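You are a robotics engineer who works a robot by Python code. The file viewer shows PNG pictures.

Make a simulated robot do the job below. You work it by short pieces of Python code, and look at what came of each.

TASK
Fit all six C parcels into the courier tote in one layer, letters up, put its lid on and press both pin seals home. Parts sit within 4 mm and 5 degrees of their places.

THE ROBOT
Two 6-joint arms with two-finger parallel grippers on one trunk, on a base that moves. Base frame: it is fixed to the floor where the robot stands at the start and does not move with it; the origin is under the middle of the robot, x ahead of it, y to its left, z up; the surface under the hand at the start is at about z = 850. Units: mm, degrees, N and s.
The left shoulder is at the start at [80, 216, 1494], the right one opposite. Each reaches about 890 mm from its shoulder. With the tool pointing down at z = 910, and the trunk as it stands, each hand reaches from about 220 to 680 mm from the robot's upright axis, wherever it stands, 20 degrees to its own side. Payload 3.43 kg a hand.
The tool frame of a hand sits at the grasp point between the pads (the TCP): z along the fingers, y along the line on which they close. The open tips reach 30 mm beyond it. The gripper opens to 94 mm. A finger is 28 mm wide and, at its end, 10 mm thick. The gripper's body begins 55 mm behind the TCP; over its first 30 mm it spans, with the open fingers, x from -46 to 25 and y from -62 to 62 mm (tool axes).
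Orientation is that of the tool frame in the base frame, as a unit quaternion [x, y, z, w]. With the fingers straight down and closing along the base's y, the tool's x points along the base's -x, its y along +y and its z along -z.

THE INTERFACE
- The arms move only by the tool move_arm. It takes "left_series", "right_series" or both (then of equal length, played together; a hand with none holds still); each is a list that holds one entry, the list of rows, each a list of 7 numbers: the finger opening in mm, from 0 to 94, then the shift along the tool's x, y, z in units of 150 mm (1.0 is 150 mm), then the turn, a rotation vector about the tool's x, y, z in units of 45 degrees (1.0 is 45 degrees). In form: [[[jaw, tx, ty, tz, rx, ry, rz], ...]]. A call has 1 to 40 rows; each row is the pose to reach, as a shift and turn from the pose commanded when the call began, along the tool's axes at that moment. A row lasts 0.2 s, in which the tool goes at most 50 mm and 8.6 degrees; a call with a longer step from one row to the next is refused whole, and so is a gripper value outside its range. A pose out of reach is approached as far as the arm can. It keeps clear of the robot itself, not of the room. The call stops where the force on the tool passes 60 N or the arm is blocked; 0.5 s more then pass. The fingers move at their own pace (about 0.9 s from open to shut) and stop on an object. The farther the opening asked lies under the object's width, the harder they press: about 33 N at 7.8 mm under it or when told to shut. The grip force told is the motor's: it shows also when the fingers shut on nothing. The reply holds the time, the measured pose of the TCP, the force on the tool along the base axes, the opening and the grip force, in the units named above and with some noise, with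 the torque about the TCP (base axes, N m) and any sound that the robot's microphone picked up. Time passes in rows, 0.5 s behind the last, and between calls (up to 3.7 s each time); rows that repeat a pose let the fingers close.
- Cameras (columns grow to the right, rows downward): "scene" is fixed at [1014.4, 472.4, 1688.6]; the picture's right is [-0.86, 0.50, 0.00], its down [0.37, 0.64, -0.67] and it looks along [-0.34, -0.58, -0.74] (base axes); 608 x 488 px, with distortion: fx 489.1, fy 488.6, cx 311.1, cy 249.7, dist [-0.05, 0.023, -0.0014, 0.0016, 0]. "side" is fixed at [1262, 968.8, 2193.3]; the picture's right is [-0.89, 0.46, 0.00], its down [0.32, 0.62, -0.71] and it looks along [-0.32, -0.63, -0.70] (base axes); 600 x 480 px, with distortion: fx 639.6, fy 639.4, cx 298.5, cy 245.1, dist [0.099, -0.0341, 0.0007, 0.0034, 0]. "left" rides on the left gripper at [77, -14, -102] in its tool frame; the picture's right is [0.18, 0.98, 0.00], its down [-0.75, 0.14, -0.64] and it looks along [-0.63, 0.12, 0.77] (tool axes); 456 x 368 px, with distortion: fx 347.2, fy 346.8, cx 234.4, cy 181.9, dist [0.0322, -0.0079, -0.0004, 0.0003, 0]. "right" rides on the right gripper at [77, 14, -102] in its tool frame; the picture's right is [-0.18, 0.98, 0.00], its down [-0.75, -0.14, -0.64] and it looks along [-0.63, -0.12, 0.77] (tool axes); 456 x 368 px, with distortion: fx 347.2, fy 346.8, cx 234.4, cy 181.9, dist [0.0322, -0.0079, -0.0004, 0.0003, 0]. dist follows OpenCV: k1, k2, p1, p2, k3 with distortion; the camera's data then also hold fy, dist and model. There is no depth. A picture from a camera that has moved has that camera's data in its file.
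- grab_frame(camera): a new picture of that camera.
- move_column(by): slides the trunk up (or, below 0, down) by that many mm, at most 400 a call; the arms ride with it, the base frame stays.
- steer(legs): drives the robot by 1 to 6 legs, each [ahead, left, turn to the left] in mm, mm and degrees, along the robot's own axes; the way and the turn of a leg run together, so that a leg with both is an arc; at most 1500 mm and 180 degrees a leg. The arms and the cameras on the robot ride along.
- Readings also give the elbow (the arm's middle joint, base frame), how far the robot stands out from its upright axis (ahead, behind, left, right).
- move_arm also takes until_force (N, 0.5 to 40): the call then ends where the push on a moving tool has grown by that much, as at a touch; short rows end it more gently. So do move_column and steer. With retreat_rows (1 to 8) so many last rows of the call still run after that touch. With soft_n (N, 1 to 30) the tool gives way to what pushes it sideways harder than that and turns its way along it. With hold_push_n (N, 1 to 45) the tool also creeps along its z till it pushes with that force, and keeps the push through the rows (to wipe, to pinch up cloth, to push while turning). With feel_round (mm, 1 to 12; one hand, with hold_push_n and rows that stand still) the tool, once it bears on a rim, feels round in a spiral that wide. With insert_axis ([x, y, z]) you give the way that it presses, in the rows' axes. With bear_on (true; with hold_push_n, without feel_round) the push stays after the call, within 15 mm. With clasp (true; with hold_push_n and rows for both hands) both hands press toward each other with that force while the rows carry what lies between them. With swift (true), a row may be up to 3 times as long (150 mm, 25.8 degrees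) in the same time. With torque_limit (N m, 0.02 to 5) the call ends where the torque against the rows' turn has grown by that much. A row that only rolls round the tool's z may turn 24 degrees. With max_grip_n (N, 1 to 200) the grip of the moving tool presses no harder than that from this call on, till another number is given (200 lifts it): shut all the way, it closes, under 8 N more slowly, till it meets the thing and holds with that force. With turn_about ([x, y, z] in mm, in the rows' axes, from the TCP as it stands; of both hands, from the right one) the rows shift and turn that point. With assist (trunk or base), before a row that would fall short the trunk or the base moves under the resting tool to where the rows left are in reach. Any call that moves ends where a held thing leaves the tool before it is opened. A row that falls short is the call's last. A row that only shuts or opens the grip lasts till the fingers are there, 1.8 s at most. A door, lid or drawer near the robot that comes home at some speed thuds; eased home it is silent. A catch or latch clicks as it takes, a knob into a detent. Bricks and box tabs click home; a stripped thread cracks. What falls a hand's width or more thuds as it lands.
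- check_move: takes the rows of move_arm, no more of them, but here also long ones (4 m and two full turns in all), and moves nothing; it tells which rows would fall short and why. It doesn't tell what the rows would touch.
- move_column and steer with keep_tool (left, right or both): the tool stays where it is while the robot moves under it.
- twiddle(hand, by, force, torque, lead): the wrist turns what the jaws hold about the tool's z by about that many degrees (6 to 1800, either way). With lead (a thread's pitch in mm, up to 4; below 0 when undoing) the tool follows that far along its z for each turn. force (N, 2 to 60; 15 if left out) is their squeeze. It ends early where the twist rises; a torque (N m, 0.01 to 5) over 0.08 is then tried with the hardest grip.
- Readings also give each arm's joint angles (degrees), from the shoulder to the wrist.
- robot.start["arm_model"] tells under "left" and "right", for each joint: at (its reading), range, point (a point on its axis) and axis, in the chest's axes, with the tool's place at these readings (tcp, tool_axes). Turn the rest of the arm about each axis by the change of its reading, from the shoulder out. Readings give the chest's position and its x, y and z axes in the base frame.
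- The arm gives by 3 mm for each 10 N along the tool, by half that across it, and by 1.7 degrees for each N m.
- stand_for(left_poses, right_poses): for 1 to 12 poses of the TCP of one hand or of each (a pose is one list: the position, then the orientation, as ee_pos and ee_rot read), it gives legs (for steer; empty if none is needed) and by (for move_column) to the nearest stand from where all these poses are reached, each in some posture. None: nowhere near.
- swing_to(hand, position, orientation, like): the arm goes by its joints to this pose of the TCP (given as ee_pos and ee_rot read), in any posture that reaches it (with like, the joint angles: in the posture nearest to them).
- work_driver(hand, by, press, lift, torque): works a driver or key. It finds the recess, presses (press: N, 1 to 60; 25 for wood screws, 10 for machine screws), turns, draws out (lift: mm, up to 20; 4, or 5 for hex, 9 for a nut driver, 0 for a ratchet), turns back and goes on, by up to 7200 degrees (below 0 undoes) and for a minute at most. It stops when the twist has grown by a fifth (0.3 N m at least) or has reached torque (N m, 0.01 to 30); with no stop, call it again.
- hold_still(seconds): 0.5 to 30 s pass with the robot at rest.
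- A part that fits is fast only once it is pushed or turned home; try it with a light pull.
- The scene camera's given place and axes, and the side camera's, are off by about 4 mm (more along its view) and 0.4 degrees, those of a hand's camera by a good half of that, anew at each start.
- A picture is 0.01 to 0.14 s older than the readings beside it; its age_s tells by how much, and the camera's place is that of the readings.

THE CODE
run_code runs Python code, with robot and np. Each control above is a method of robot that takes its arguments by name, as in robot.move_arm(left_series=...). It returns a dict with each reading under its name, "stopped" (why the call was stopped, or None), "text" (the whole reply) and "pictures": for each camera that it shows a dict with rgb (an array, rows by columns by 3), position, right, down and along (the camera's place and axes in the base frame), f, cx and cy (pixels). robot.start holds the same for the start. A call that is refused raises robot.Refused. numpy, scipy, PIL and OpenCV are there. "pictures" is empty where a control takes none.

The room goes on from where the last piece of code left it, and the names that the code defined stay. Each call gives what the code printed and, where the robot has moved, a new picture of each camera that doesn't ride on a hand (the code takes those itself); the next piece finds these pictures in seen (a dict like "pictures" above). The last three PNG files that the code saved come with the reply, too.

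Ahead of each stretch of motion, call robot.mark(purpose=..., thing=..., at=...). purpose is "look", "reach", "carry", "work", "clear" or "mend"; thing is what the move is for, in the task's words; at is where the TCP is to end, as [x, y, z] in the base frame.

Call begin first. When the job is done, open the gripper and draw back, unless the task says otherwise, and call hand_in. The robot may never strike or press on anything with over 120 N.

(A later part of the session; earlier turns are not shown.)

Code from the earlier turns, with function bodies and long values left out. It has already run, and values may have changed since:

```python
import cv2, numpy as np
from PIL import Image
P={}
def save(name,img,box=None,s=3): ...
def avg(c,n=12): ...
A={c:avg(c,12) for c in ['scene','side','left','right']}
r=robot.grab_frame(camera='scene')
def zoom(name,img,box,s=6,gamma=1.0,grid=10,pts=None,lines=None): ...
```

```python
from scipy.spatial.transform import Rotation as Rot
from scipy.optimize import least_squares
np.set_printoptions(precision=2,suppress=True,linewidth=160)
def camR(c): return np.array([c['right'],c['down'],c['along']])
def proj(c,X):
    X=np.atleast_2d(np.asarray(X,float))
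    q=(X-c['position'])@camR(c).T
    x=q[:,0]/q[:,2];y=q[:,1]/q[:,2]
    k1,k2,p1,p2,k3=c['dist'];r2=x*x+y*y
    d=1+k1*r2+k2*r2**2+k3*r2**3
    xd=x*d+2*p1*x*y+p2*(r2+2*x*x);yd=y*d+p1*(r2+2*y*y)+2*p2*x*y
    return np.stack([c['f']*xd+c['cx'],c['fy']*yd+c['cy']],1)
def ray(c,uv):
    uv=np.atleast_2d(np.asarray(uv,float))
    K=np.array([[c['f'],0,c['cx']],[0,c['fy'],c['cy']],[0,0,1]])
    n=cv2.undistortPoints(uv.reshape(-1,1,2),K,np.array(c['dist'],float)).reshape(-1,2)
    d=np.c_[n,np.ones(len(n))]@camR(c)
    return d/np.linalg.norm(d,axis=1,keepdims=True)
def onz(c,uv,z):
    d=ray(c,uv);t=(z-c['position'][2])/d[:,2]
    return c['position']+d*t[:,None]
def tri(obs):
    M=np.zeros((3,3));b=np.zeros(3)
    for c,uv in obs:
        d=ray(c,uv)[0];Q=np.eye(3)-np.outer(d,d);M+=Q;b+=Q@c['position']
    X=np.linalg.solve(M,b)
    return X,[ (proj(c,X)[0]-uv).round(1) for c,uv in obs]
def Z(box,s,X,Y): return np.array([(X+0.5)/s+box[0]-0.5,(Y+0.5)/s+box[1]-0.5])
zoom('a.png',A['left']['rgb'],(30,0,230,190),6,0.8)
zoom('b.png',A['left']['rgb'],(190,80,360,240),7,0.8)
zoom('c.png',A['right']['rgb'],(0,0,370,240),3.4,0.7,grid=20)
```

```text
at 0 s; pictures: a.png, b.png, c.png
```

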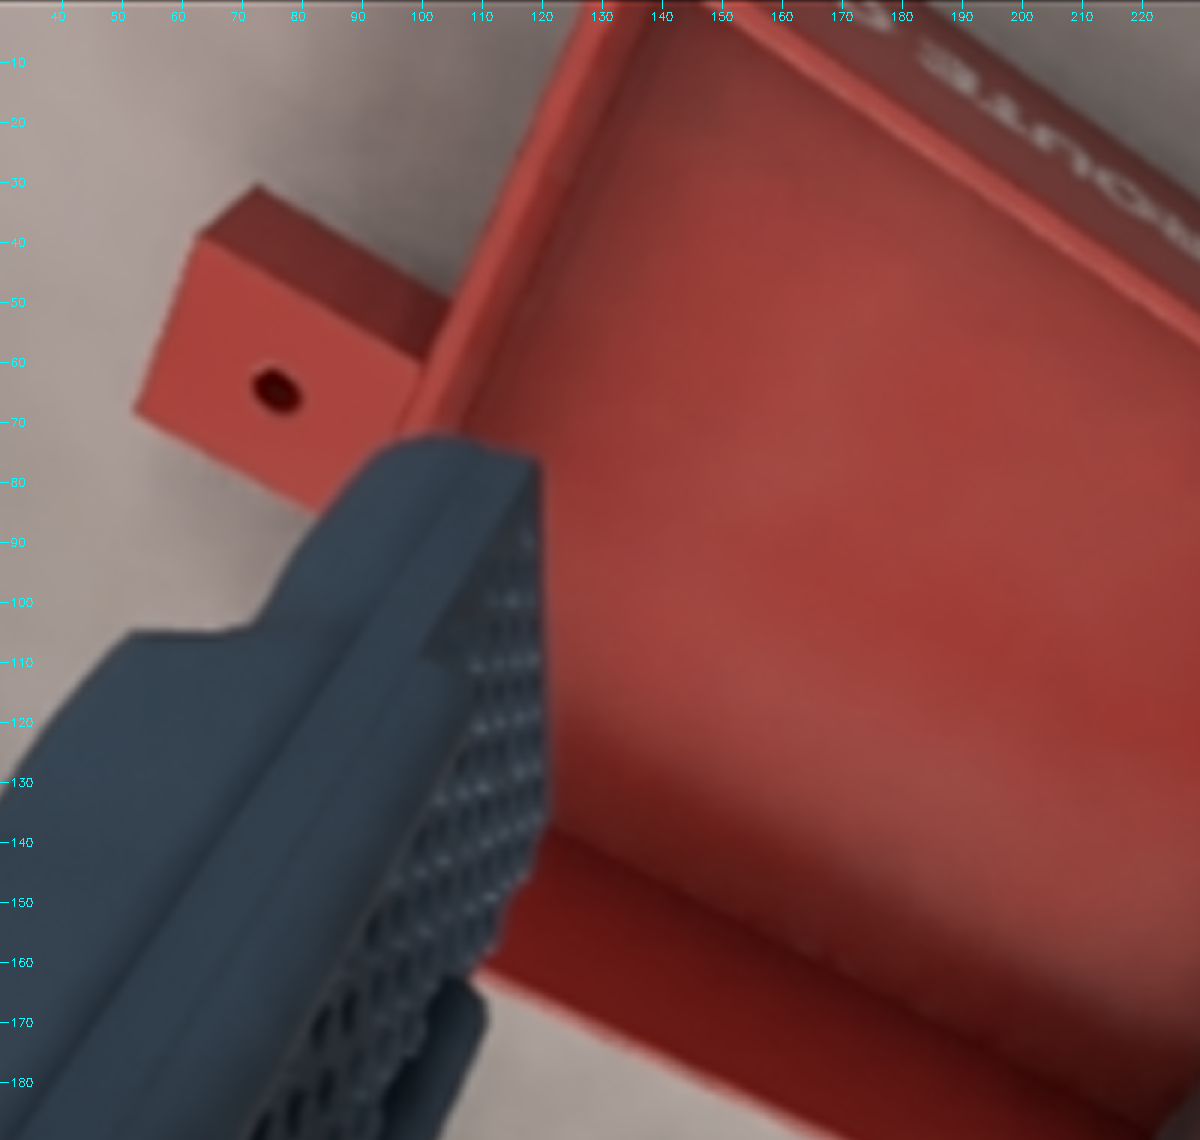

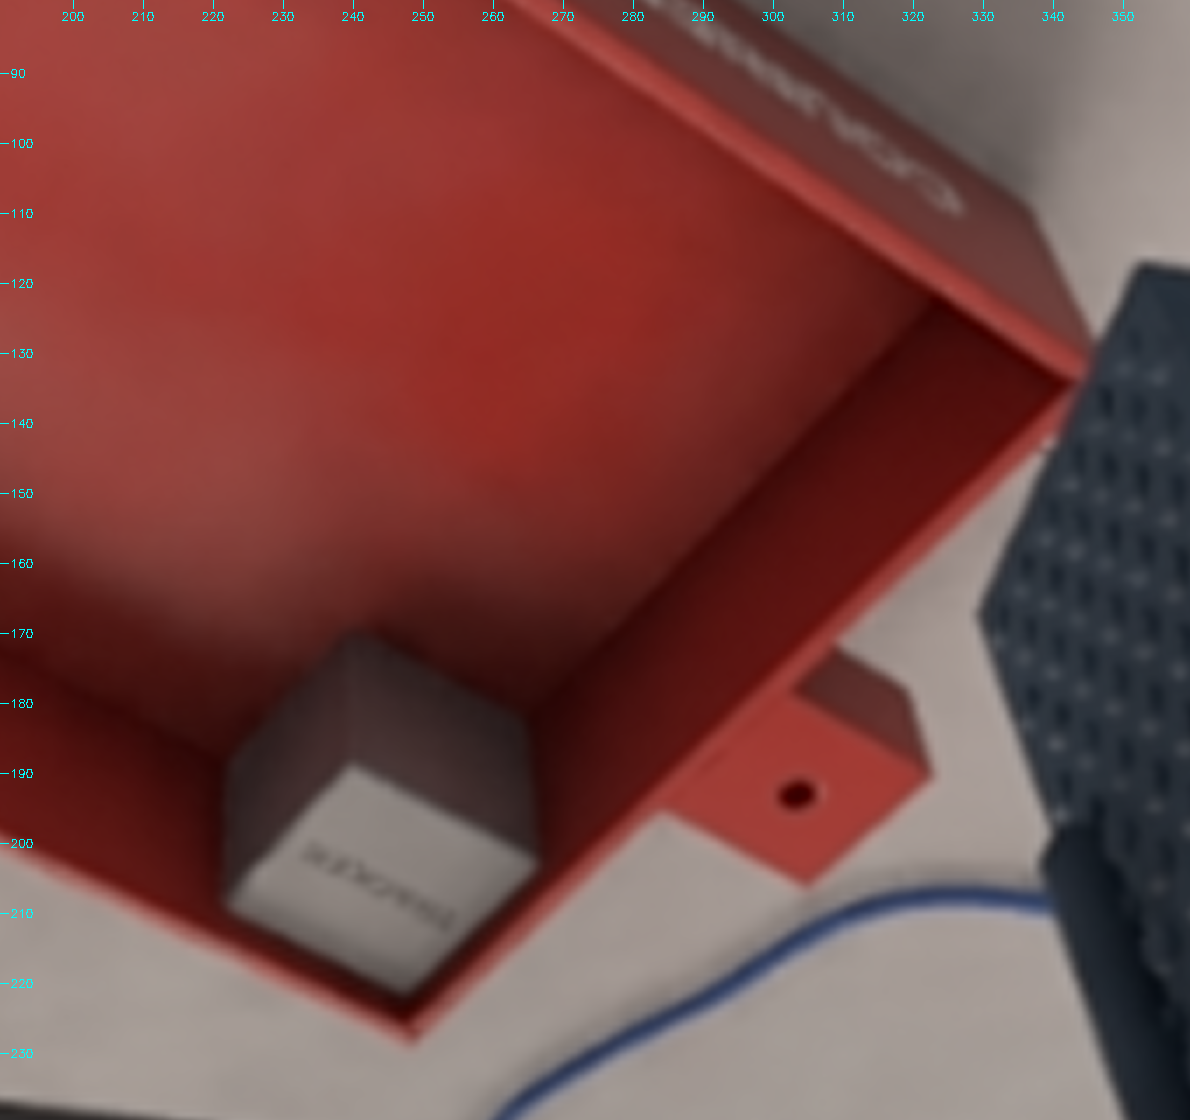

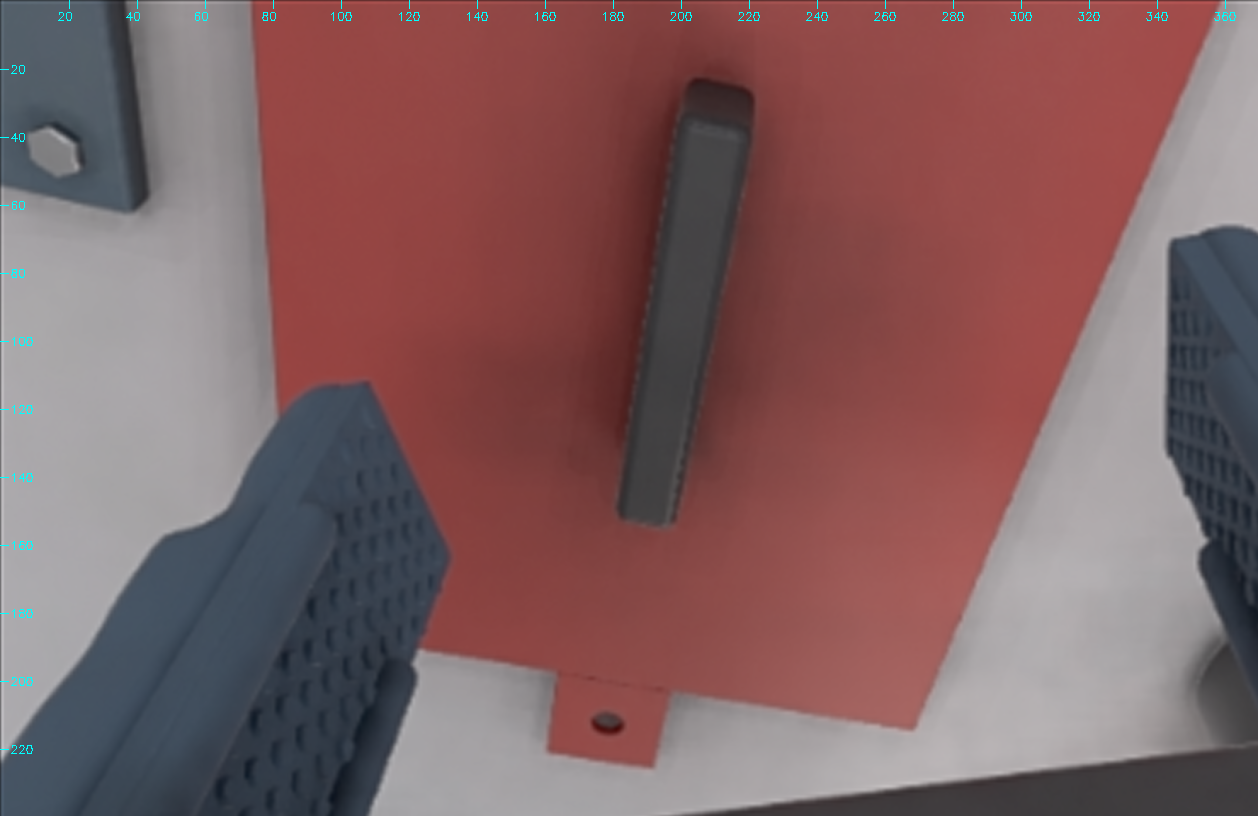

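```python
S,D,L0,R0=A['scene'],A['side'],A['left'],A['right']
s1=lambda X,Y:Z((270,280),7,X,Y)
d1=lambda X,Y:Z((280,275),9,X,Y)
s2=lambda X,Y:Z((95,280),7,X,Y)
s3=lambda X,Y:Z((130,145),9,X,Y)
s4=lambda X,Y:Z((230,110),7,X,Y)
d2=lambda X,Y:Z((145,140),5.5,X,Y)
l1=lambda X,Y:Z((30,0),6,X,Y)
l2=lambda X,Y:Z((190,80),7,X,Y)
r1=lambda X,Y:Z((0,0),3.4,X,Y)
obs={
'holeA':[('S',s1(430,132)),('D',d1(402,152)),('L0',l1(277,391))],
'holeB':[('S',s1(595,1049)),('D',d1(492,918)),('L0',l2(797,794))],
'earA1':[('S',s1(477,84)),('D',d1(450,110)),('L0',l1(198,233))],
'earA2':[('S',s1(365,93)),('D',d1(343,116)),('L0',l1(133,411))],
'earB1':[('S',s1(677,1111)),('D',d1(562,968)),('L0',l2(934,775))],
'earB2':[('S',s1(535,1125)),('D',d1(434,974)),('L0',l2(808,887))],
'rim_farB':[('S',s1(220,1024)),('D',d1(160,882)),('L0',l2(413,1048))],
'rim_nearB':[('S',s1(942,942)),('D',d1(810,853))],
'rim_nearA':[('S',s1(744,153)),('D',d1(699,186))],
'rim_farA':[('S',s1(131,210)),('D',d1(117,210))],
'bot_nearB':[('S',s1(915,1024)),('D',d1(798,958)),('L0',l2(1030,203))],
'bot_farB':[('S',s1(222,1107)),('D',d1(163,991))],
'trk':[('S',s1(381,840)),('D',d1(316,751)),('L0',l2(352,764))],
'lidh1':[('S',s4(123,468)),('D',d2(650,311)),('R0',r1(607,722))],
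'lidh2':[('S',s4(819,416)),('D',d2(1105,294))],
'lidc1':[('S',s4(178,621)),('D',d2(684,411)),('R0',r1(916,730))],
'lidc2':[('S',s4(159,329)),('D',d2(677,221))],
'lidc3':[('S',s4(742,288)),('D',d2(1059,205))],
'lidc4':[('S',s4(815,570)),('D',d2(1093,394))],
'bolt':[('S',s4(450,243)),('D',d2(869,167)),('R0',r1(54,151))],
'pin1':[('S',s3(598,512)),('D',d2(427,418))],
'pin2':[('S',s3(589,641)),('D',d2(424,478))],
'oct':[('S',s2(285,571)),('D',d2(193,1043))],
'or1':[('S',s3(901,606)),('D',d2(575,468))],
'or2':[('S',s4(297,1060)),('D',d2(752,682))],
}
cams={'S':S,'D':D,'L0':L0,'R0':R0}
for k,o in obs.items():
    X,e=tri([(cams[c],uv) for c,uv in o]);print(k,X,e)
```

```text
holeA [682.4  -15.08 896.71] [array([0.4, 0.1]), array([-0.3, -0.1]), array([ 0. , -0.1])]
holeB [791.83 234.4  900.88] [array([0.6, 0. ]), array([-0.1,  0.1]), array([-0.7,  0.3])]
earA1 [661.02 -23.86 895.7 ] [array([ 0.3, -0. ]), array([-0.3, -0. ]), array([ 0.2, -0.1])]
earA2 [690.54 -37.38 895.  ] [array([0.5, 0.1]), array([-0.4, -0.2]), array([ 0.1, -0.1])]
earB1 [783.39 256.01 900.82] [array([ 0.6, -0.2]), array([-0.2,  0.2]), array([-0.5,  0.3])]
earB2 [813.46 242.65 900.49] [array([0.9, 0.2]), array([0.1, 0.2]), array([-1.3,  0.6])]
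rim_farB [865.05 184.39 900.95] [array([ 0.3, -0.1]), array([-0.3,  0. ]), array([ 0.1, -0. ])]
rim_nearB [705.62 253.64 899.25] [array([ 0.1, -0.1]), array([-0.1,  0. ])]
rim_nearA [606.04  32.1  889.62] [array([-0.,  0.]), array([ 0., -0.])]
rim_farA [767.64 -36.67 892.72] [array([0.8, 0. ]), array([-0.6, -0. ])]
bot_nearB [704.13 253.69 848.35] [array([ 0.5, -0.1]), array([0.2, 0.2]), array([-1.2,  0.7])]
bot_farB [865.1  184.97 850.7 ] [array([ 0.6, -0. ]), array([-0.5,  0. ])]
trk [805.64 160.91 892.35] [array([0.6, 0. ]), array([-0.3,  0. ]), array([-0.1,  0. ])]
lidh1 [ 642.52 -501.17  850.99] [array([0.7, 0.3]), array([-0.5, -0.1]), array([-0.3,  0.5])]
lidh2 [ 383.92 -410.02  834.32] [array([0.3, 0.4]), array([-0.2, -0.4])]
lidc1 [ 662.62 -411.09  851.35] [array([0.8, 0.1]), array([-0.5, -0. ]), array([-0.3,  0.5])]
lidc2 [ 628.94 -485.38  923.51] [array([ 0.4, -0.3]), array([-0.3,  0.2])]
lidc3 [ 381.45 -472.56  856.39] [array([0.3, 0.3]), array([-0.3, -0.2])]
lidc4 [ 428.49 -344.51  823.05] [array([0.1, 0.2]), array([-0. , -0.2])]
bolt [ 462.96 -566.7   849.11] [array([0.7, 0.4]), array([-0.4, -0.2]), array([-0.8,  1.1])]
pin1 [ 817.89 -398.69  920.36] [array([-0. ,  0.4]), array([ 0. , -0.3])]
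pin2 [ 836.53 -358.38  916.76] [array([0. , 0.2]), array([-0. , -0.2])]
oct [1068.33  -82.57  882.89] [array([0.4, 0.3]), array([-0.3, -0.3])]
or1 [ 768.26 -311.98  933.81] [array([0. , 0.3]), array([-0. , -0.2])]
or2 [ 730.79 -181.36  873.86] [array([0.7, 0.2]), array([-0.5, -0.2])]
at 0 s; pictures: none, as the robot has not moved
```

```python
# parcels: corner lists (top, going round), with bottoms where seen
pc={
'P1':dict(S=([s2(130,104),s2(651,123),s2(615,281),s2(74,256)],{2:s2(630,338),3:s2(105,313)}),D=([d2(89,787),d2(400,811),d2(383,897),d2(62,870)],{2:d2(383,932),3:d2(70,906)})),
'P2':dict(S=([s2(940,153),s2(1126,175),s2(1055,462),s2(856,437)],{2:s2(1062,519),3:s2(868,495)}),D=([d2(571,834),d2(678,851),d2(634,1003),d2(522,985)],{2:d2(634,1038),3:d2(526,1022)})),
'P3':dict(S=([s4(684,714),s4(848,714),s4(873,1013),s4(700,1015)],{2:s4(868,1076),3:s4(700,1077)}),D=([d2(1002,483),d2(1102,487),d2(1102,667),d2(998,664)],{2:d2(1100,707),3:d2(998,704)})),
'P4':dict(S=([s3(109,821),s3(219,756),s3(374,912),s3(262,982)],{2:s3(398,974),3:s3(291,1041)}),D=([d2(194,553),d2(245,526),d2(321,593),d2(268,622)],{2:d2(329,632),3:d2(277,660)})),
'P5':dict(S=([s3(567,1015),s3(734,892),s3(817,958),s3(650,1080)],{2:s3(834,1021),3:s3(667,1145)}),D=([d2(417,649),d2(494,601),d2(531,628),d2(453,676)],{2:d2(538,662),3:d2(460,713)})),
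'P6':dict(S=([s3(421,205),s3(724,101),s3(762,165),s3(452,262)],{2:s3(777,238),3:s3(471,334)}),D=([d2(334,252),d2(485,209),d2(503,241),d2(349,284)],{2:d2(507,274),3:d2(355,319)})),
'PB':dict(S=([s2(686,622),s2(1032,713),s2(945,914),s2(594,810)],{2:s2(960,960)}),D=([d2(428,1077),d2(617,1130),d2(572,1224),d2(378,1167)],{2:d2(575,1260),3:d2(383,1203)})),
}
SG=np.array([[-1,1],[1,1],[1,-1],[-1,-1]])/2
def rect(p,z):
    x,y,th,a,b=p[:5];c,s=np.cos(th),np.sin(th)
    q=SG*[a,b];return np.c_[x+c*q[:,0]-s*q[:,1],y+s*q[:,0]+c*q[:,1],np.full(4,z)]
def adj(c,d):
    q=dict(c);R=Rot.from_rotvec(np.radians(d[3:6])).as_matrix()
    q['position']=c['position']+d[:3];q['right'],q['down'],q['along']=camR(c)@R.T
    return q
names=list(pc);x0=[]
for n in names:
    X=onz(S,pc[n]['S'][0],880);e=X[1]-X[0]
    x0+=[*X.mean(0)[:2],np.arctan2(e[1],e[0]),np.linalg.norm(e),np.linalg.norm(X[2]-X[1]),30]
pn=list(obs)
for k in pn: x0+=list(tri([(cams[c],uv) for c,uv in obs[k]])[0])
x0+=[0]*24+[850,900,853]
x0=np.array(x0,float)
def unpack(x):
    pp=x[:42].reshape(7,6);n=42+3*len(pn);pts=dict(zip(pn,x[42:n].reshape(-1,3)));dc=x[n:n+24].reshape(4,6)
    return pp,pts,dc,x[n+24:]
def res(x):
    pp,pts,dc,(zt,zr,zl)=unpack(x)
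    C={k:adj(cams[k],d) for k,d in zip(['S','D','L0','R0'],dc)};r=[]
    for n,p in zip(names,pp):
        T=rect(p,zt+p[5]);B=rect(p,zt)
        for c in 'SD':
            t,b=pc[n][c];r+=list((proj(C[c],T)-t).ravel()/0.6)
            for i,uv in b.items(): r+=list((proj(C[c],B[i])[0]-uv)/0.6)
    for k in pn:
        for c,uv in obs[k]: r+=list((proj(C[c],pts[k])[0]-uv)/0.3)
    for k in ['holeA','holeB','earA1','earA2','earB1','earB2','rim_farB','rim_nearB','rim_nearA','rim_farA']: r.append((pts[k][2]-zr)/0.3)
    for k in ['bot_nearB','bot_farB']: r.append((pts[k][2]-zt)/0.5)
    for k in ['lidh1','lidh2','lidc1','lidc2','lidc3','lidc4']: r.append((pts[k][2]-zl)/0.3)
    r.append((zl-zt-3)/1.5);r.append((zt-850)/3);r.append((pts['pin1'][2]-pts['pin2'][2])/0.3)
    for d,(a,b) in zip(dc,[(3,.28),(3,.28),(1.6,.16),(1.6,.16)]): r+=list(d[:3]/a)+list(d[3:]/b)
    return np.array(r)
sol=least_squares(res,x0,loss='soft_l1')
pp,pts,dc,zz=unpack(sol.x)
print(zz,sol.cost);print(dc)
for n,p in zip(names,pp): print(n,p[:2],np.degrees(p[2]).round(1),p[3:])
for k in pn: print(k,pts[k])
S1,D1,L1,R1=[adj(cams[k],d) for k,d in zip(['S','D','L0','R0'],dc)]
for a,b in [('holeA','holeB'),('lidh1','lidh2'),('rim_farB','rim_nearB'),('rim_farA','rim_nearA'),('rim_farB','rim_farA'),('rim_nearB','rim_nearA'),('lidc1','lidc4'),('lidc3','lidc4')]:
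    e=pts[b]-pts[a];print(a,b,np.linalg.norm(e).round(1),np.degrees(np.arctan2(e[1],e[0])).round(1))
```

```text
[851.97 903.55 855.51] 30.652427294403545
[[-4.49 -0.19 -2.22 -0.15  0.04 -0.2 ]
 [ 0.83 -0.33  3.18 -0.    0.12 -0.09]
 [ 0.99  0.21 -0.8  -0.05  0.07  0.13]
 [-0.37 -0.06  0.14 -0.01  0.02  0.02]]
P1 [1003.65 -197.63] 147.0 [157.64  55.04  28.41]
P2 [861.78 -69.45] 142.0 [55.08 97.14 28.78]
P3 [ 550.38 -175.74] 150.1 [ 54.59 138.24  30.2 ]
P4 [ 926.47 -371.38] -166.4 [32.97 73.75 25.77]
P5 [ 842.01 -274.33] -162.2 [54.03 31.59 25.12]
P6 [ 745.83 -588.53] -182.0 [96.05 32.33 27.1 ]
PB [960.66  34.63] 133.6 [95.75 55.53 28.18]
holeA [679.68 -11.93 903.61]
holeB [788.06 233.76 903.65]
earA1 [658.58 -20.27 903.54]
earA2 [687.31 -33.2  903.35]
earB1 [779.86 255.13 903.55]
earB2 [809.23 242.01 903.48]
rim_farB [860.82 183.89 903.67]
rim_nearB [702.32 254.03 903.55]
rim_nearA [607.15  39.36 903.55]
rim_farA [765.63 -31.16 903.55]
bot_nearB [701.03 253.09 851.93]
bot_farB [860.35 183.65 851.95]
trk [801.72 160.79 896.1 ]
lidh1 [ 637.3  -498.99  855.56]
lidh2 [ 390.69 -390.81  855.51]
lidc1 [ 657.3  -410.46  855.47]
lidc2 [ 587.   -570.5   855.52]
lidc3 [ 372.46 -476.24  855.52]
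lidc4 [ 441.93 -315.78  855.51]
bolt [ 460.12 -560.26  857.69]
pin1 [ 800.66 -439.46  886.55]
pin2 [ 821.29 -393.35  886.55]
oct [1062.37  -93.37  871.7 ]
or1 [ 744.98 -362.01  887.93]
or2 [ 723.8  -185.17  872.01]
holeA holeB 268.5 66.2
lidh1 lidh2 269.3 156.3
rim_farB rim_nearB 173.3 156.1
rim_farA rim_nearA 173.5 156.0
rim_farB rim_farA 235.2 -113.9
rim_nearB rim_nearA 234.8 -113.9
lidc1 lidc4 235.3 156.3
lidc3 lidc4 174.9 66.6
at 0 s; pictures: none, as the robot has not moved
```

```python
TH=np.radians(-23.9);nn=np.array([np.cos(TH),np.sin(TH)]);tt=np.array([-np.sin(TH),np.cos(TH)])
NT=lambda X:np.stack([np.asarray(X)[...,:2]@nn,np.asarray(X)[...,:2]@tt],-1)
print('edge',NT(onz(S1,[s1(880,0),s1(1050,590),s4(805,0),s4(1050,820)],852)))
print('back',NT(onz(S1,[(143,120),(105,292),(82,420)],852)))
for n,p in zip(names,pp): print(n,NT(p[:2]),(np.degrees(p[2]-TH)%180).round(1),p[3:])
for k in ['holeA','holeB','lidh1','lidh2','pin1','pin2','or1','or2','oct']: print(k,NT(pts[k]))
zoom('a.png',S['rgb'],(380,180,608,488),4,0.6,grid=20)
zoom('b.png',D['rgb'],(370,200,600,480),4,0.6,grid=20)
zoom('c.png',L0['rgb'],(0,50,456,290),2.8,0.5,grid=20)
```

```text
edge [[ 471.84  191.66]
 [ 473.04  400.47]
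 [ 471.69 -500.54]
 [ 471.85   26.23]]
back [[1099.39 -518.41]
 [1102.54  154.23]
 [1096.95  443.44]]
P1 [997.66 225.93] 170.9 [157.64  55.04  28.41]
P2 [816.02 285.65] 165.9 [55.08 97.14 28.78]
P3 [574.38  62.31] 174.0 [ 54.59 138.24  30.2 ]
P4 [997.49  35.81] 37.5 [32.97 73.75 25.77]
P5 [880.96  90.33] 41.7 [54.03 31.59 25.12]
P6 [ 920.32 -235.9 ] 21.9 [96.05 32.33 27.1 ]
PB [864.26 420.86] 157.5 [95.75 55.53 28.18]
holeA [626.23 264.46]
holeB [625.79 532.99]
lidh1 [ 784.82 -198.01]
lidh2 [ 515.53 -199.02]
pin1 [910.05 -77.4 ]
pin2 [910.23 -26.89]
or1 [827.77 -29.15]
or2 [736.76 123.95]
oct [1009.1   345.04]
at 0 s; pictures: a.png, b.png, c.png
```

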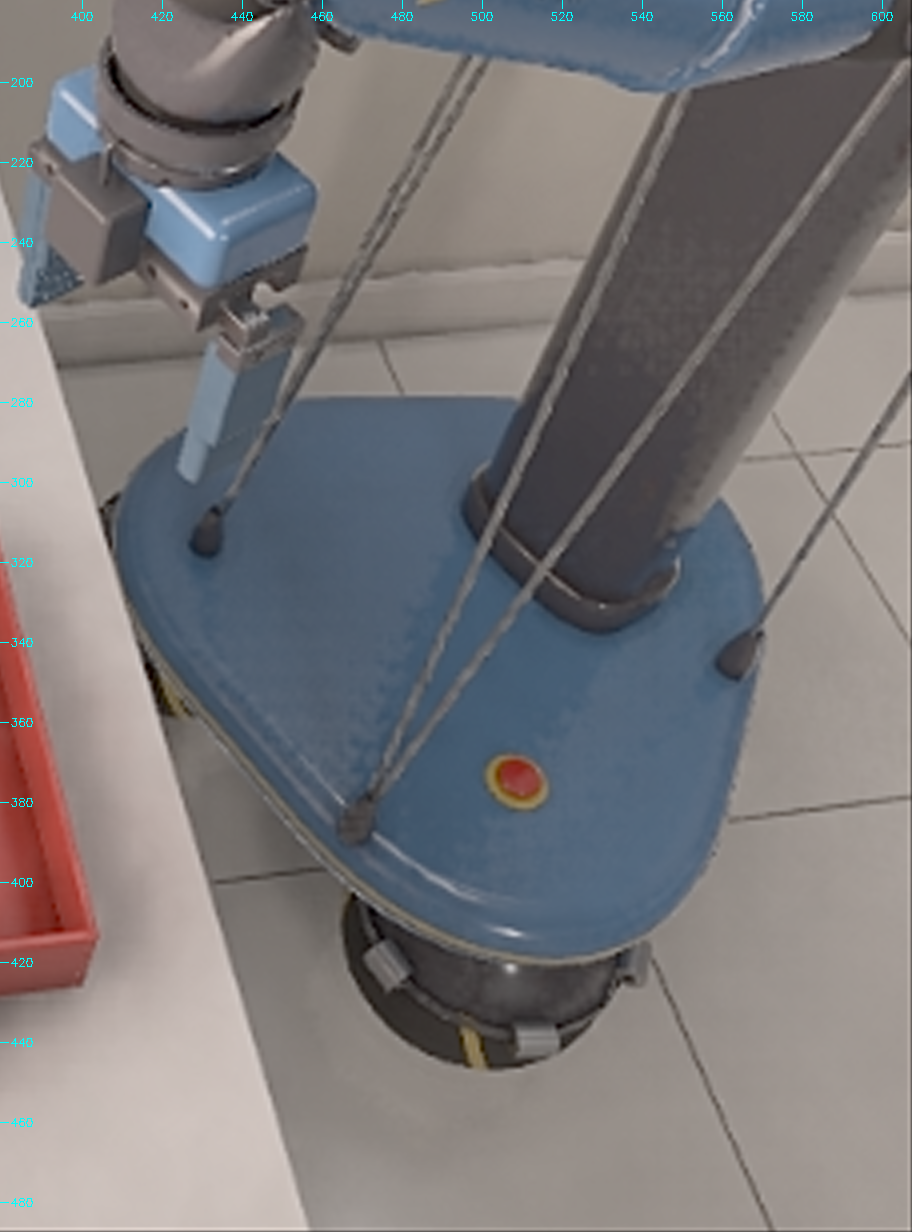

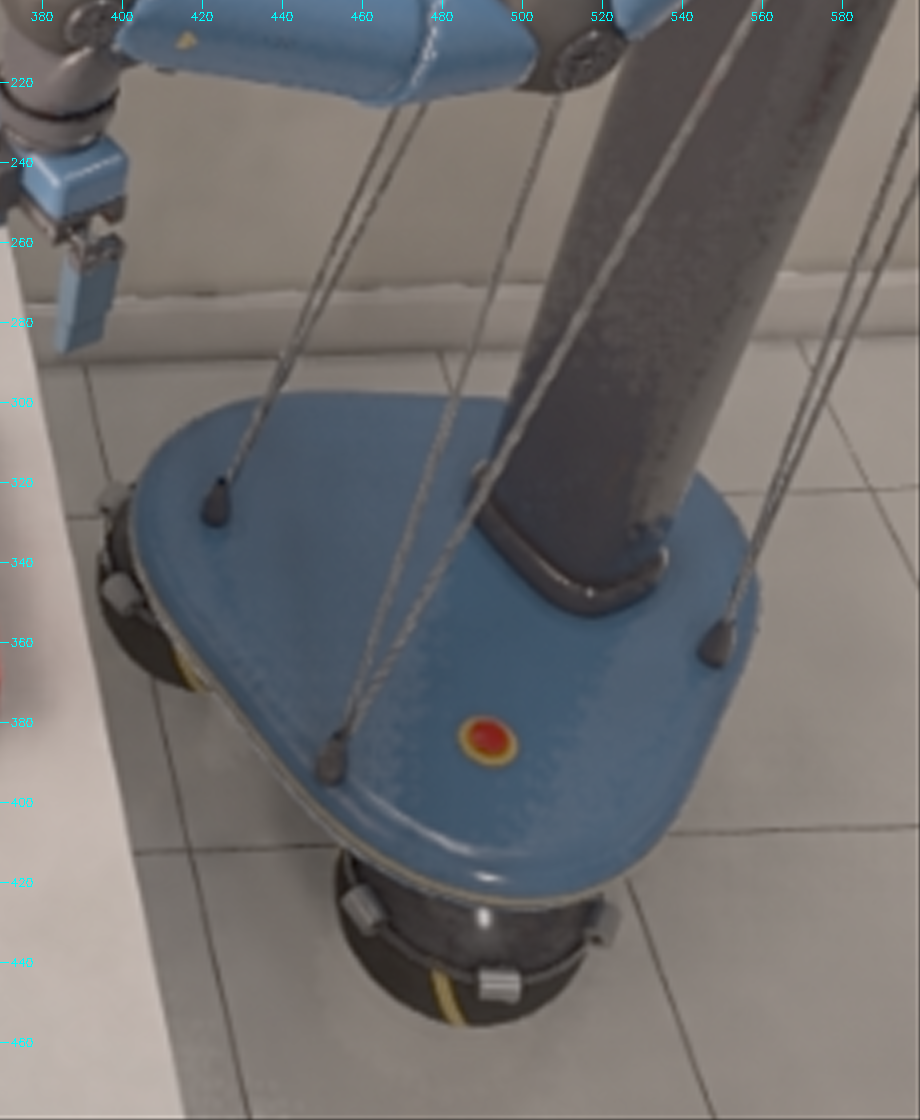

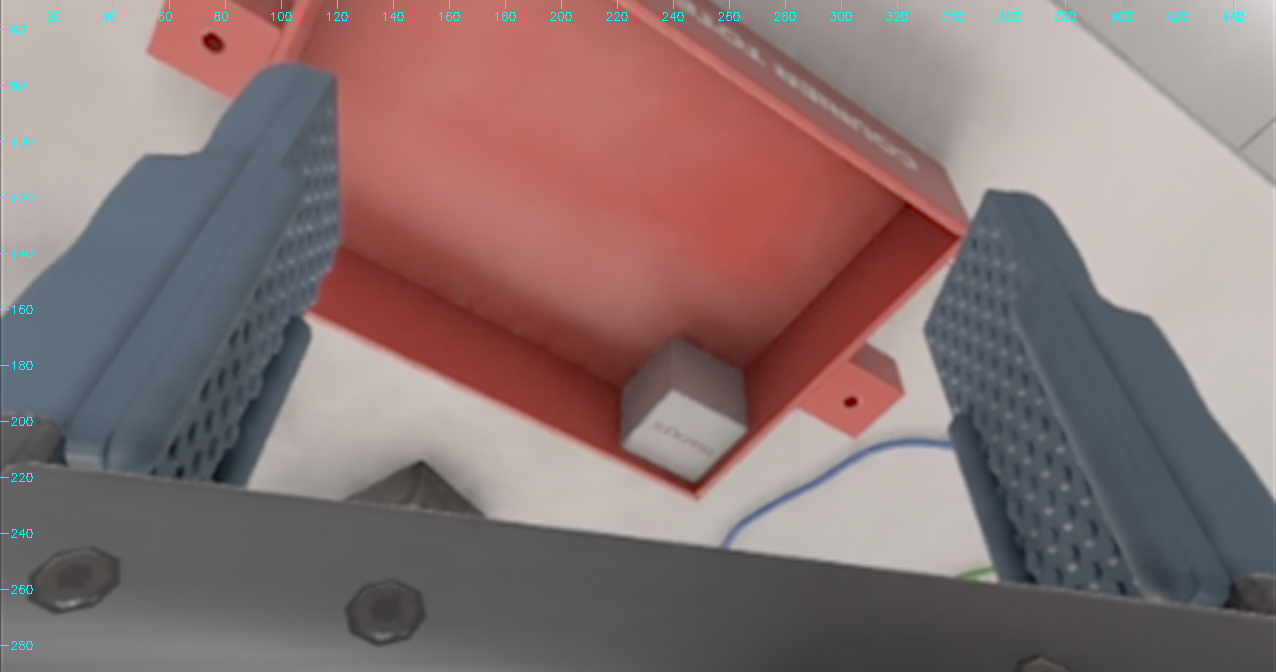

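```python
s5=lambda X,Y:Z((380,180),4,X,Y); d5=lambda X,Y:Z((370,200),4,X,Y); l5=lambda X,Y:Z((0,50),2.8,X,Y)
for a,b in [((517,778),(489,738)),((206,540),(216,510)),((356,826),(332,768)),((738,662),(715,650)),((535,1040),(499,984))]:
    print(tri([(S1,s5(*a)),(D1,d5(*b))]))
for z in [200,250,300]:
    print(z,onz(D1,[d5(133,520),d5(200,680),d5(330,820),d5(420,888),d5(520,905),d5(640,860),d5(760,600),d5(300,392),d5(180,435)],z)[:,:2].round(0).tolist())
print('wheel',onz(D1,[d5(98,580),d5(150,670),d5(337,890),d5(400,1000),d5(480,1025)],60))
print('cable',tri([(S1,s5(480,58)),(D1,d5(445,20))]))
# finger profile in tool frame
def toolcam(hand):
    c=dict(A[hand]);sg=-1 if hand=='left' else 1
    T=np.array(robot.start[hand+'_ee_pos']);Rm=Rot.from_quat(robot.start[hand+'_ee_rot']).as_matrix()
    c['position']=Rm.T@(c['position']-T);c['right'],c['down'],c['along']=camR(c)@Rm
    return c
lc=toolcam('left');print(lc['position'])
def onx(c,uv,x):
    d=ray(c,uv);t=(x-c['position'][0])/d[:,0];return c['position']+d*t[:,None]
print(onx(lc,[l5(335,75),l5(272,66),l5(240,92),l5(203,152),l5(147,156),l5(75,240),l5(0,318),l5(990,190),l5(1045,200),l5(1100,297),l5(1152,318),l5(1275,505)],14))
print(onx(lc,[l5(340,245),l5(925,330)],-14))
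```

```text
(array([ 77.61, 142.08, 263.53]), [array([ 0. , -0.1]), array([-0.,  0.])])
(array([ 147.69, -164.39,  272.15]), [array([ 0.1, -0.2]), array([-0.1,  0.1])])
(array([217.87, 106.44, 263.33]), [array([ 0.1, -0.1]), array([-0.1,  0.1])])
(array([-147.41,  165.17,  282.45]), [array([-0. ,  0.1]), array([ 0., -0.])])
(array([164.05, 291.09, 156.67]), [array([ 0.1, -0. ]), array([-0.1,  0. ])])
200 [[184.0, -233.0], [234.0, -51.0], [217.0, 120.0], [189.0, 207.0], [124.0, 257.0], [4.0, 268.0], [-285.0, 106.0], [-60.0, -294.0], [82.0, -302.0]]
250 [[211.0, -203.0], [259.0, -26.0], [243.0, 141.0], [216.0, 226.0], [152.0, 274.0], [35.0, 285.0], [-246.0, 128.0], [-26.0, -263.0], [111.0, -270.0]]
300 [[238.0, -173.0], [285.0, -0.0], [269.0, 162.0], [243.0, 245.0], [181.0, 292.0], [67.0, 303.0], [-207.0, 149.0], [7.0, -231.0], [141.0, -238.0]]
wheel [[ 183.7  -269.22   60.  ]
 [ 198.66 -154.31   60.  ]
 [ 182.68  121.64   60.  ]
 [ 199.66  232.75   60.  ]
 [ 152.04  281.95   60.  ]]
cable (array([   5.04, -173.93,  789.14]), [array([ 1.1, -8.2]), array([-1.1,  7.1])])
[  77.3  -14.7 -103.3]
[[ 14.   -48.43  28.22]
 [ 14.   -56.72  27.56]
 [ 14.   -58.12  18.47]
 [ 14.   -57.21   2.09]
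 [ 14.   -62.36  -0.79]
 [ 14.   -62.42 -18.76]
 [ 14.   -63.04 -32.04]
 [ 14.    48.6   27.46]
 [ 14.    57.33  27.17]
 [ 14.    56.72   1.74]
 [ 14.    62.71  -1.43]
 [ 14.    62.63 -33.92]]
[[-14.   -48.28  27.6 ]
 [-14.    49.15  28.69]]
at 0 s; pictures: none, as the robot has not moved
```

```python
from scipy.optimize import milp,LinearConstraint,Bounds
import itertools,time
from scipy.sparse import lil_matrix
def pack(dims,U,V,trk,npush=0,ft=11.0,fw=16.5,off=0.2,tl=40,force=None,nopush=()):
    N=len(dims);var={};lb=[];ub=[];it=[];rows=[]
    def v(n,l,u,i=0): var[n]=len(lb);lb.append(l);ub.append(u);it.append(i);return n
    def le(e,b): rows.append((e,b))
    def add(*es):
        o={}
        for k,e in es:
            for n,c in e.items(): o[n]=o.get(n,0)+k*c
        return o
    v('c',-5,12);M=280
    modes=[];E=[]
    for i,(l,w) in enumerate(dims):
        ms=[]
        for o in (0,1):
            for g in ((0,1) if l<82 else (0,)):
                for p in ((0,-1,1) if npush and i not in nopush else (0,)): ms.append((o,g,p))
        modes.append(ms)
        for m in ms: v(('m',i,m),0,1,1)
        e={('m',i,m):1 for m in ms};le(e,1);le(add((-1,e)),-1)
        for a in (0,1): v(('x',i,a),0,(U,V)[a]);v(('f',i,a),0,(U,V)[a])
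        v(('t',i),0,N-1)
        box={};
        for a in (0,1):
            half={};lim={}
            for kind in ('p','f','w'):
                for s in (-1,1):
                    e={(('x' if kind=='p' else 'f'),i,a):1}
                    for m in ms:
                        o,g,p=m;sz=(l,w)[a] if o==0 else (w,l)[a]
                        ga=(1-o) if g==0 else o
                        t=ft if kind=='f' else fw
                        if kind=='p': h=sz/2+( (t+3) if (a==ga and p==-s) else 0)*0
                        elif a!=ga: h=14
                        elif p==0: h=sz/2+t
                        elif p==s: h=sz/2
                        else: h=sz/2+t+fw+2
                        e[('m',i,m)]=s*h
                    box[kind,a,s]=e
            for m in ms:
                o,g,p=m;sz=(l,w)[a] if o==0 else (w,l)[a];ga=(1-o) if g==0 else o
                lim[('m',i,m)]=0 if (a==ga or g==1) else -off*sz*(0.4 if p else 1)
            le(add((1,{('f',i,a):1,('x',i,a):-1}),(1,lim)),0);le(add((-1,{('f',i,a):1,('x',i,a):-1}),(1,lim)),0)
            for kind in 'pw':
                le(add((1,box[kind,a,1]),(1,{'c':1})),(U,V)[a]);le(add((-1,box[kind,a,-1]),(1,{'c':1})),0)
        E.append(box)
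        for kind in 'pw':
            b=v(('trk',i,kind),0,1,1)
            le(add((1,box[kind,0,1]),(1,{'c':1,b:-M})),U-trk[0]);le(add((1,box[kind,1,1]),(1,{'c':1,b:M})),V-trk[1]+M)
    def sep(i,ki,j,kj,cond):
        bs=[]
        for a in (0,1):
            for (p,kp,q,kq) in ((i,ki,j,kj),(j,kj,i,ki)):
                b=v(('s',i,ki,j,kj,a,p),0,1,1);bs.append(b)
                le(add((1,E[p][kp,a,1]),(-1,E[q][kq,a,-1]),(1,{'c':1,b:M})),M)
        e={b:-1 for b in bs}
        if cond is None: le(e,-1)
        else: e[cond[0]]=cond[1];le(e,cond[2])
    for i,j in itertools.combinations(range(N),2):
        sep(i,'p',j,'p',None);o=v(('o',i,j),0,1,1) # 1: i before j
        sep(i,'p',j,'f',(o,1,0));sep(i,'f',j,'p',(o,-1,-1))
        le({('t',i):1,('t',j):-1,o:N},N-1);le({('t',j):1,('t',i):-1,o:-N},-1)
    if npush: le({('m',i,m):1 for i in range(N) for m in modes[i] if m[2]},npush)
    Am=lil_matrix((len(rows),len(lb)));bb=[]
    for k,(e,b) in enumerate(rows):
        for n,c in e.items(): Am[k,var[n]]+=c
        bb.append(b)
    c=np.zeros(len(lb));c[0]=-1
    r=milp(c,constraints=LinearConstraint(Am.tocsr(),-np.inf,bb),bounds=Bounds(lb,ub),integrality=it,options=dict(time_limit=tl))
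    if r.x is None: print('none',r.message);return None
    g=lambda n:r.x[var[n]]
    out=[]
    for i in range(N):
        m=[m for m in modes[i] if g(('m',i,m))>.5][0]
        out.append((round(g(('t',i))),i,m,[round(g(('x',i,a)),1) for a in (0,1)],[round(g(('f',i,a)),1) for a in (0,1)]))
    print('c',round(g('c'),2),'bound',-r.mip_dual_bound,r.status)
    for o in sorted(out): print('  ',o[0],'P%d'%(o[1]+1),o[2:])
    return sorted(out)
def drawpack(out,dims,U,V,trk,s=2.5):
    im=np.full((int(V*s)+20,int(U*s)+20,3),255,np.uint8);T=lambda u,v:(int(10+(U-u)*s),int(10+(V-v)*s))
    cv2.rectangle(im,T(0,0),T(U,V),(200,0,0),2);cv2.rectangle(im,T(U-trk[0],V-trk[1]),T(U,V),(150,150,150),-1)
    for k,(t,i,(o,g,p),x,f) in enumerate(out):
        l,w=dims[i];a,b=(l,w) if o==0 else (w,l)
        cv2.rectangle(im,T(x[0]-a/2,x[1]-b/2),T(x[0]+a/2,x[1]+b/2),(0,0,0),2);cv2.putText(im,'%d:P%d%s'%(k,i+1,'*' if p else ''),T(x[0]+10,x[1]),0,0.6,(0,0,200),2)
        ga=(1-o) if g==0 else o;h=np.array([14.,14.]);h[ga]=(a,b)[ga]/2+11
        cv2.rectangle(im,T(*(f-h)),T(*(f+h)),(0,170,0),1)
    return im
dims=[(157.5,54.5),(97,54.5),(138,54.5),(74,32.5),(54,32),(96,32.3)]
t0=time.time();o0=pack(dims,228,166.5,(41,41),0,tl=50);print(time.time()-t0)
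if o0: Image.fromarray(drawpack(o0,dims,228,166.5,(41,41))).save('a.png')
```

```text
c -1.33 bound -1.3333333333333286 0
   0 P6 ((0, 0, 0), [np.float64(180.5), np.float64(110.7)], [np.float64(161.3), np.float64(110.7)])
   1 P4 ((0, 1, 0), [np.float64(105.3), np.float64(151.6)], [np.float64(105.3), np.float64(151.6)])
   2 P2 ((1, 0, 0), [np.float64(170.8), np.float64(47.2)], [np.float64(170.8), np.float64(27.8)])
   3 P5 ((1, 1, 0), [np.float64(212.7), np.float64(42.2)], [np.float64(212.7), np.float64(42.2)])
   4 P3 ((1, 0, 0), [np.float64(106.6), np.float64(67.7)], [np.float64(106.6), np.float64(81.8)])
   5 P1 ((1, 0, 0), [np.float64(42.4), np.float64(77.4)], [np.float64(42.4), np.float64(45.9)])
4.551791429519653
at 0 s; pictures: a.png
```

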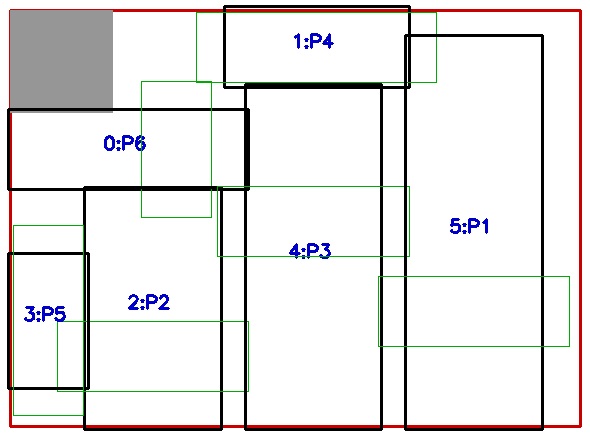

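```python
ims=[]
for k,fw in [(0,11),(1,16.5),(2,16.5),(3,16.5)]:
    t0=time.time();o=pack(dims,228,166.5,(41,41),k,fw=fw,tl=25);print(k,time.time()-t0)
    if o: ims.append(drawpack(o,dims,228,166.5,(41,41)))
Image.fromarray(np.vstack([np.hstack(ims[:2]),np.hstack(ims[2:4])])).save('a.png')
```

```text
c 0.44 bound 0.43999999999999595 0
   0 P6 ((1, 0, 0), [np.float64(104.5), np.float64(114.4)], [np.float64(104.5), np.float64(95.2)])
   1 P1 ((1, 0, 0), [np.float64(60.6), np.float64(79.2)], [np.float64(60.6), np.float64(47.7)])
   2 P3 ((0, 0, 0), [np.float64(157.3), np.float64(38.7)], [np.float64(135.1), np.float64(38.7)])
   3 P5 ((1, 1, 0), [np.float64(16.4), np.float64(38.4)], [np.float64(16.4), np.float64(38.4)])
   4 P4 ((1, 1, 0), [np.float64(16.7), np.float64(113.9)], [np.float64(16.7), np.float64(113.9)])
   5 P2 ((1, 0, 0), [np.float64(159.3), np.float64(114.9)], [np.float64(159.3), np.float64(95.5)])
0 4.6961681842803955
c 0.03 bound 0.0333333333333421 0
   0 P6 ((1, 0, 0), [np.float64(103.2), np.float64(109.3)], [np.float64(103.2), np.float64(122.6)])
   1 P5 ((1, 1, 0), [np.float64(212.0), np.float64(81.6)], [np.float64(212.0), np.float64(81.6)])
   2 P4 ((1, 1, 0), [np.float64(16.3), np.float64(98.3)], [np.float64(16.3), np.float64(98.3)])
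   3 P1 ((1, 0, 0), [np.float64(59.8), np.float64(78.8)], [np.float64(59.8), np.float64(47.3)])
   4 P3 ((0, 0, -1), [np.float64(156.1), np.float64(27.3)], [np.float64(145.1), np.float64(27.3)])
   5 P2 ((1, 0, 0), [np.float64(157.7), np.float64(103.1)], [np.float64(157.7), np.float64(83.7)])
1 17.49306011199951
c 0.88 bound 5.7857142857142785 1
   0 P5 ((1, 0, 0), [np.float64(72.2), np.float64(27.9)], [np.float64(72.2), np.float64(17.1)])
   1 P3 ((0, 0, -1), [np.float64(158.1), np.float64(28.1)], [np.float64(147.1), np.float64(28.1)])
   2 P6 ((1, 0, 0), [np.float64(105.8), np.float64(104.2)], [np.float64(105.8), np.float64(85.0)])
   3 P1 ((1, 0, -1), [np.float64(28.1), np.float64(79.6)], [np.float64(28.1), np.float64(70.2)])
   4 P4 ((1, 1, 0), [np.float64(72.5), np.float64(104.2)], [np.float64(72.5), np.float64(104.2)])
   5 P2 ((0, 0, 0), [np.float64(171.3), np.float64(94.5)], [np.float64(151.9), np.float64(94.5)])
2 25.018978118896484
c 1.55 bound 10.605159859102633 1
   0 P6 ((0, 0, 0), [np.float64(161.7), np.float64(107.8)], [np.float64(142.5), np.float64(107.8)])
   1 P2 ((0, 0, -1), [np.float64(175.4), np.float64(28.8)], [np.float64(183.2), np.float64(28.8)])
   2 P5 ((0, 1, 0), [np.float64(140.7), np.float64(141.5)], [np.float64(140.7), np.float64(141.5)])
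   3 P3 ((1, 0, -1), [np.float64(28.8), np.float64(70.6)], [np.float64(28.8), np.float64(59.5)])
   4 P1 ((1, 0, -1), [np.float64(84.9), np.float64(80.3)], [np.float64(84.9), np.float64(71.6)])
   5 P4 ((0, 1, 0), [np.float64(161.7), np.float64(73.9)], [np.float64(161.7), np.float64(73.9)])
3 25.017277002334595
at 0 s; pictures: a.png
```

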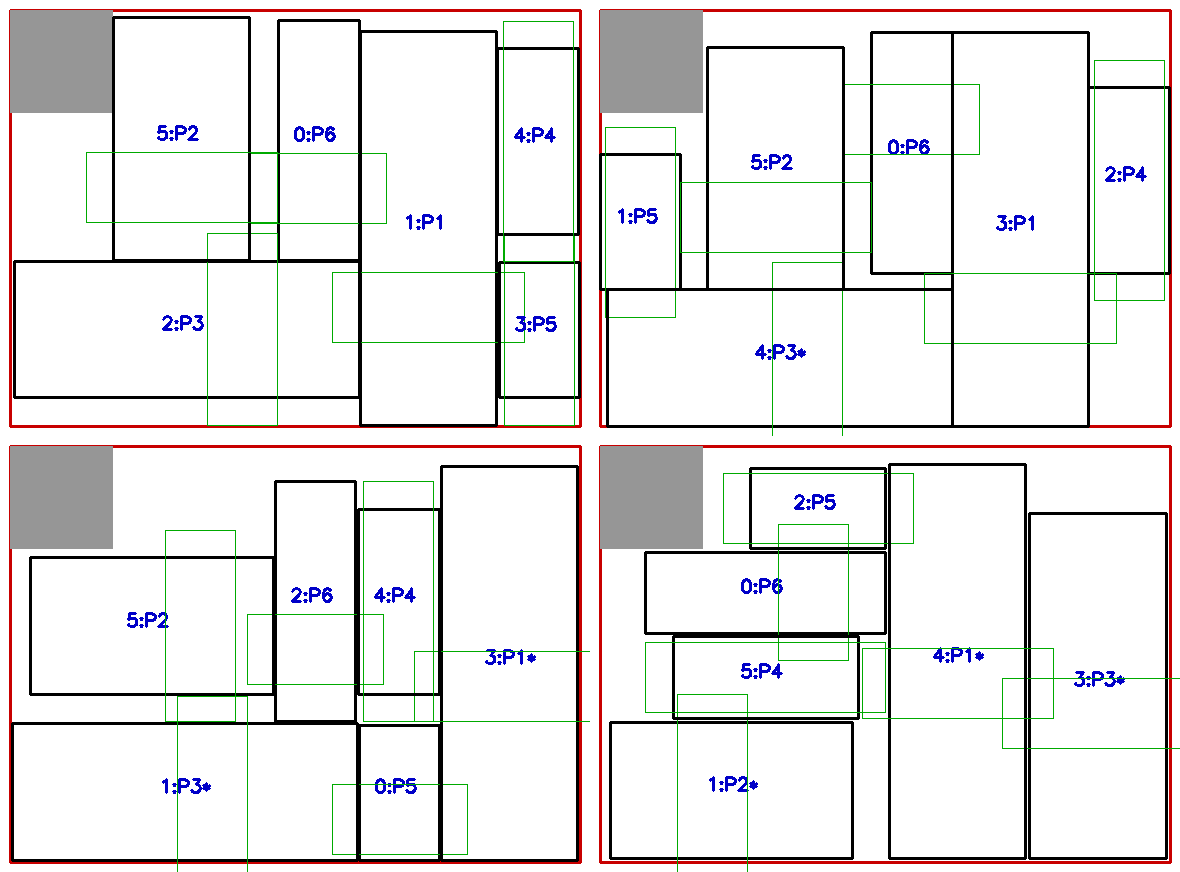

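```python
from scipy.ndimage import map_coordinates, gaussian_filter
from scipy.spatial import ConvexHull
def samp(img,uv):
    return map_coordinates(img,[uv[...,1],uv[...,0]],order=3,mode='nearest')
def edgepts(c,img,Xa,Xb,n=12,rng=2.5,sign=0,lo=0.15,hi=0.85,inside=None):
    # find subpixel edges along the projected segment; returns s, uv, normal
    ss=np.linspace(lo,hi,n);X=Xa+(Xb-Xa)*ss[:,None];p=proj(c,X);d=proj(c,X+(Xb-Xa)*0.01)-p;d/=np.linalg.norm(d,axis=1,keepdims=True)
    nr=np.c_[-d[:,1],d[:,0]]
    if inside is not None and ((p.mean(0)-inside)@nr.mean(0))<0: nr=-nr
    o=np.arange(-rng,rng+.01,0.1);out=[]
    for s,q,m,dd in zip(ss,p,nr,d):
        if not(2<q[0]<img.shape[1]-3 and 2<q[1]<img.shape[0]-3): continue
        prof=np.mean([samp(img,q+o[:,None]*m+k*dd) for k in (-.7,0,.7)],0);g=np.gradient(prof,0.1)
        g=np.abs(g) if sign==0 else g*sign
        i=np.argmax(g)
        if i<2 or i>len(o)-3: continue
        w=np.clip(g-0.6*g[i],0,None)*(np.abs(o-o[i])<1.3)
        out.append((s,q+m*(w@o)/w.sum(),m,g[i]))
    return out
def box8(p,z0): return np.vstack([rect(p,z0),rect(p,z0+p[5])])
def gray(c): 
    if '_g' not in c: c['_g']=c['rgb'].mean(2).astype(float)
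    return c['_g']
def fitbox(p,cs,z0,iters=3,prior=None,mask=None,rng=2.5):
    p=np.array(p,float)
    for it in range(iters):
        ms=[]
        for ci,c in enumerate(cs):
            B=box8(p,z0);uv=proj(c,B);h=ConvexHull(uv).vertices
            for a,b in zip(h,np.roll(h,-1)):
                Lp=np.linalg.norm(uv[a]-uv[b])
                if Lp<5: continue
                for s,q,m,g in edgepts(c,gray(c),B[a],B[b],n=int(np.clip(Lp/2,2,25)),rng=rng,sign=1,inside=uv.mean(0),lo=.2,hi=.8):
                    if g>6 and (mask is None or mask(ci,q)): ms.append((ci,a,b,s,q,m))
        def f(x):
            B=box8(x,z0);r=[(proj(cs[ci],B[a]+(B[b]-B[a])*s)[0]-q)@m/0.3 for ci,a,b,s,q,m in ms]
            if prior is not None: r+=list((x-prior[0])/prior[1])
            return r
        so=least_squares(f,p,loss='soft_l1');p=so.x
    return p,np.std(so.fun)*.3,ms
PP={}
for n,p in zip(names,pp):
    for cs,nm in (([S1],'S'),([D1],'D'),([S1,D1],'SD')):
        q,e,ms=fitbox(p,cs,852,prior=(p,np.array([5,5,.1,5,5,2.])))
        print(n,nm,q[:2],np.degrees(q[2]).round(1),q[3:],round(e,2),len(ms))
    PP[n]=q
def boxlines(c,p,z0):
    B=box8(p,z0);return [proj(c,B[[0,1,2,3,0]]),proj(c,B[[4,5,6,7,4]])]
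zoom('a.png',S['rgb'],(95,145,365,365),4.6,0.6,lines=sum([boxlines(S1,PP[n],852) for n in names],[]))
```

```text
P1 S [1004.06 -195.84] 146.5 [156.65  53.28  32.76] 0.36 81
P1 D [1006.09 -198.01] 146.3 [153.34  55.15  30.  ] 0.3 70
P1 SD [1004.36 -196.18] 146.4 [156.61  53.62  31.99] 0.47 151
P2 S [864.5  -70.45] 141.0 [50.62 98.01 30.59] 0.39 74
P2 D [864.19 -70.61] 141.1 [51.05 98.66 29.28] 0.28 52
P2 SD [864.45 -70.4 ] 141.0 [50.67 98.02 30.45] 0.36 126
P3 S [ 550.89 -174.36] 150.4 [ 54.81 136.75  32.3 ] 0.18 73
P3 D [ 550.84 -175.28] 149.8 [ 56.44 139.4   30.81] 0.15 56
P3 SD [ 550.87 -174.68] 150.1 [ 55.41 137.6   31.8 ] 0.22 129
P4 S [ 926.31 -369.25] -165.9 [33.71 72.55 29.62] 0.5 40
P4 D [ 926.84 -368.99] -166.2 [34.1  71.69 29.85] 0.4 34
P4 SD [ 926.59 -368.86] -165.8 [33.93 71.76 30.25] 0.34 72
P5 S [ 842.1  -273.01] -161.7 [54.61 32.29 25.23] 0.65 40
P5 D [ 842.1  -272.86] -164.0 [54.54 31.48 24.23] 0.51 27
P5 SD [ 842.26 -273.36] -161.9 [54.19 32.92 25.43] 0.65 69
P6 S [ 745.48 -587.7 ] -182.4 [95.51 35.48 28.11] 0.53 50
P6 D [ 745.07 -587.85] -182.5 [93.66 35.43 28.1 ] 0.41 37
P6 SD [ 745.38 -587.47] -182.3 [94.86 34.93 28.54] 0.51 87
PB S [961.48  36.33] 132.6 [95.12 54.11 34.53] 0.33 83
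PB D [962.34  35.79] 132.7 [94.47 53.58 32.43] 0.4 55
PB SD [961.53  35.72] 132.6 [95.74 54.71 32.3 ] 0.34 138
at 0 s; pictures: a.png
```

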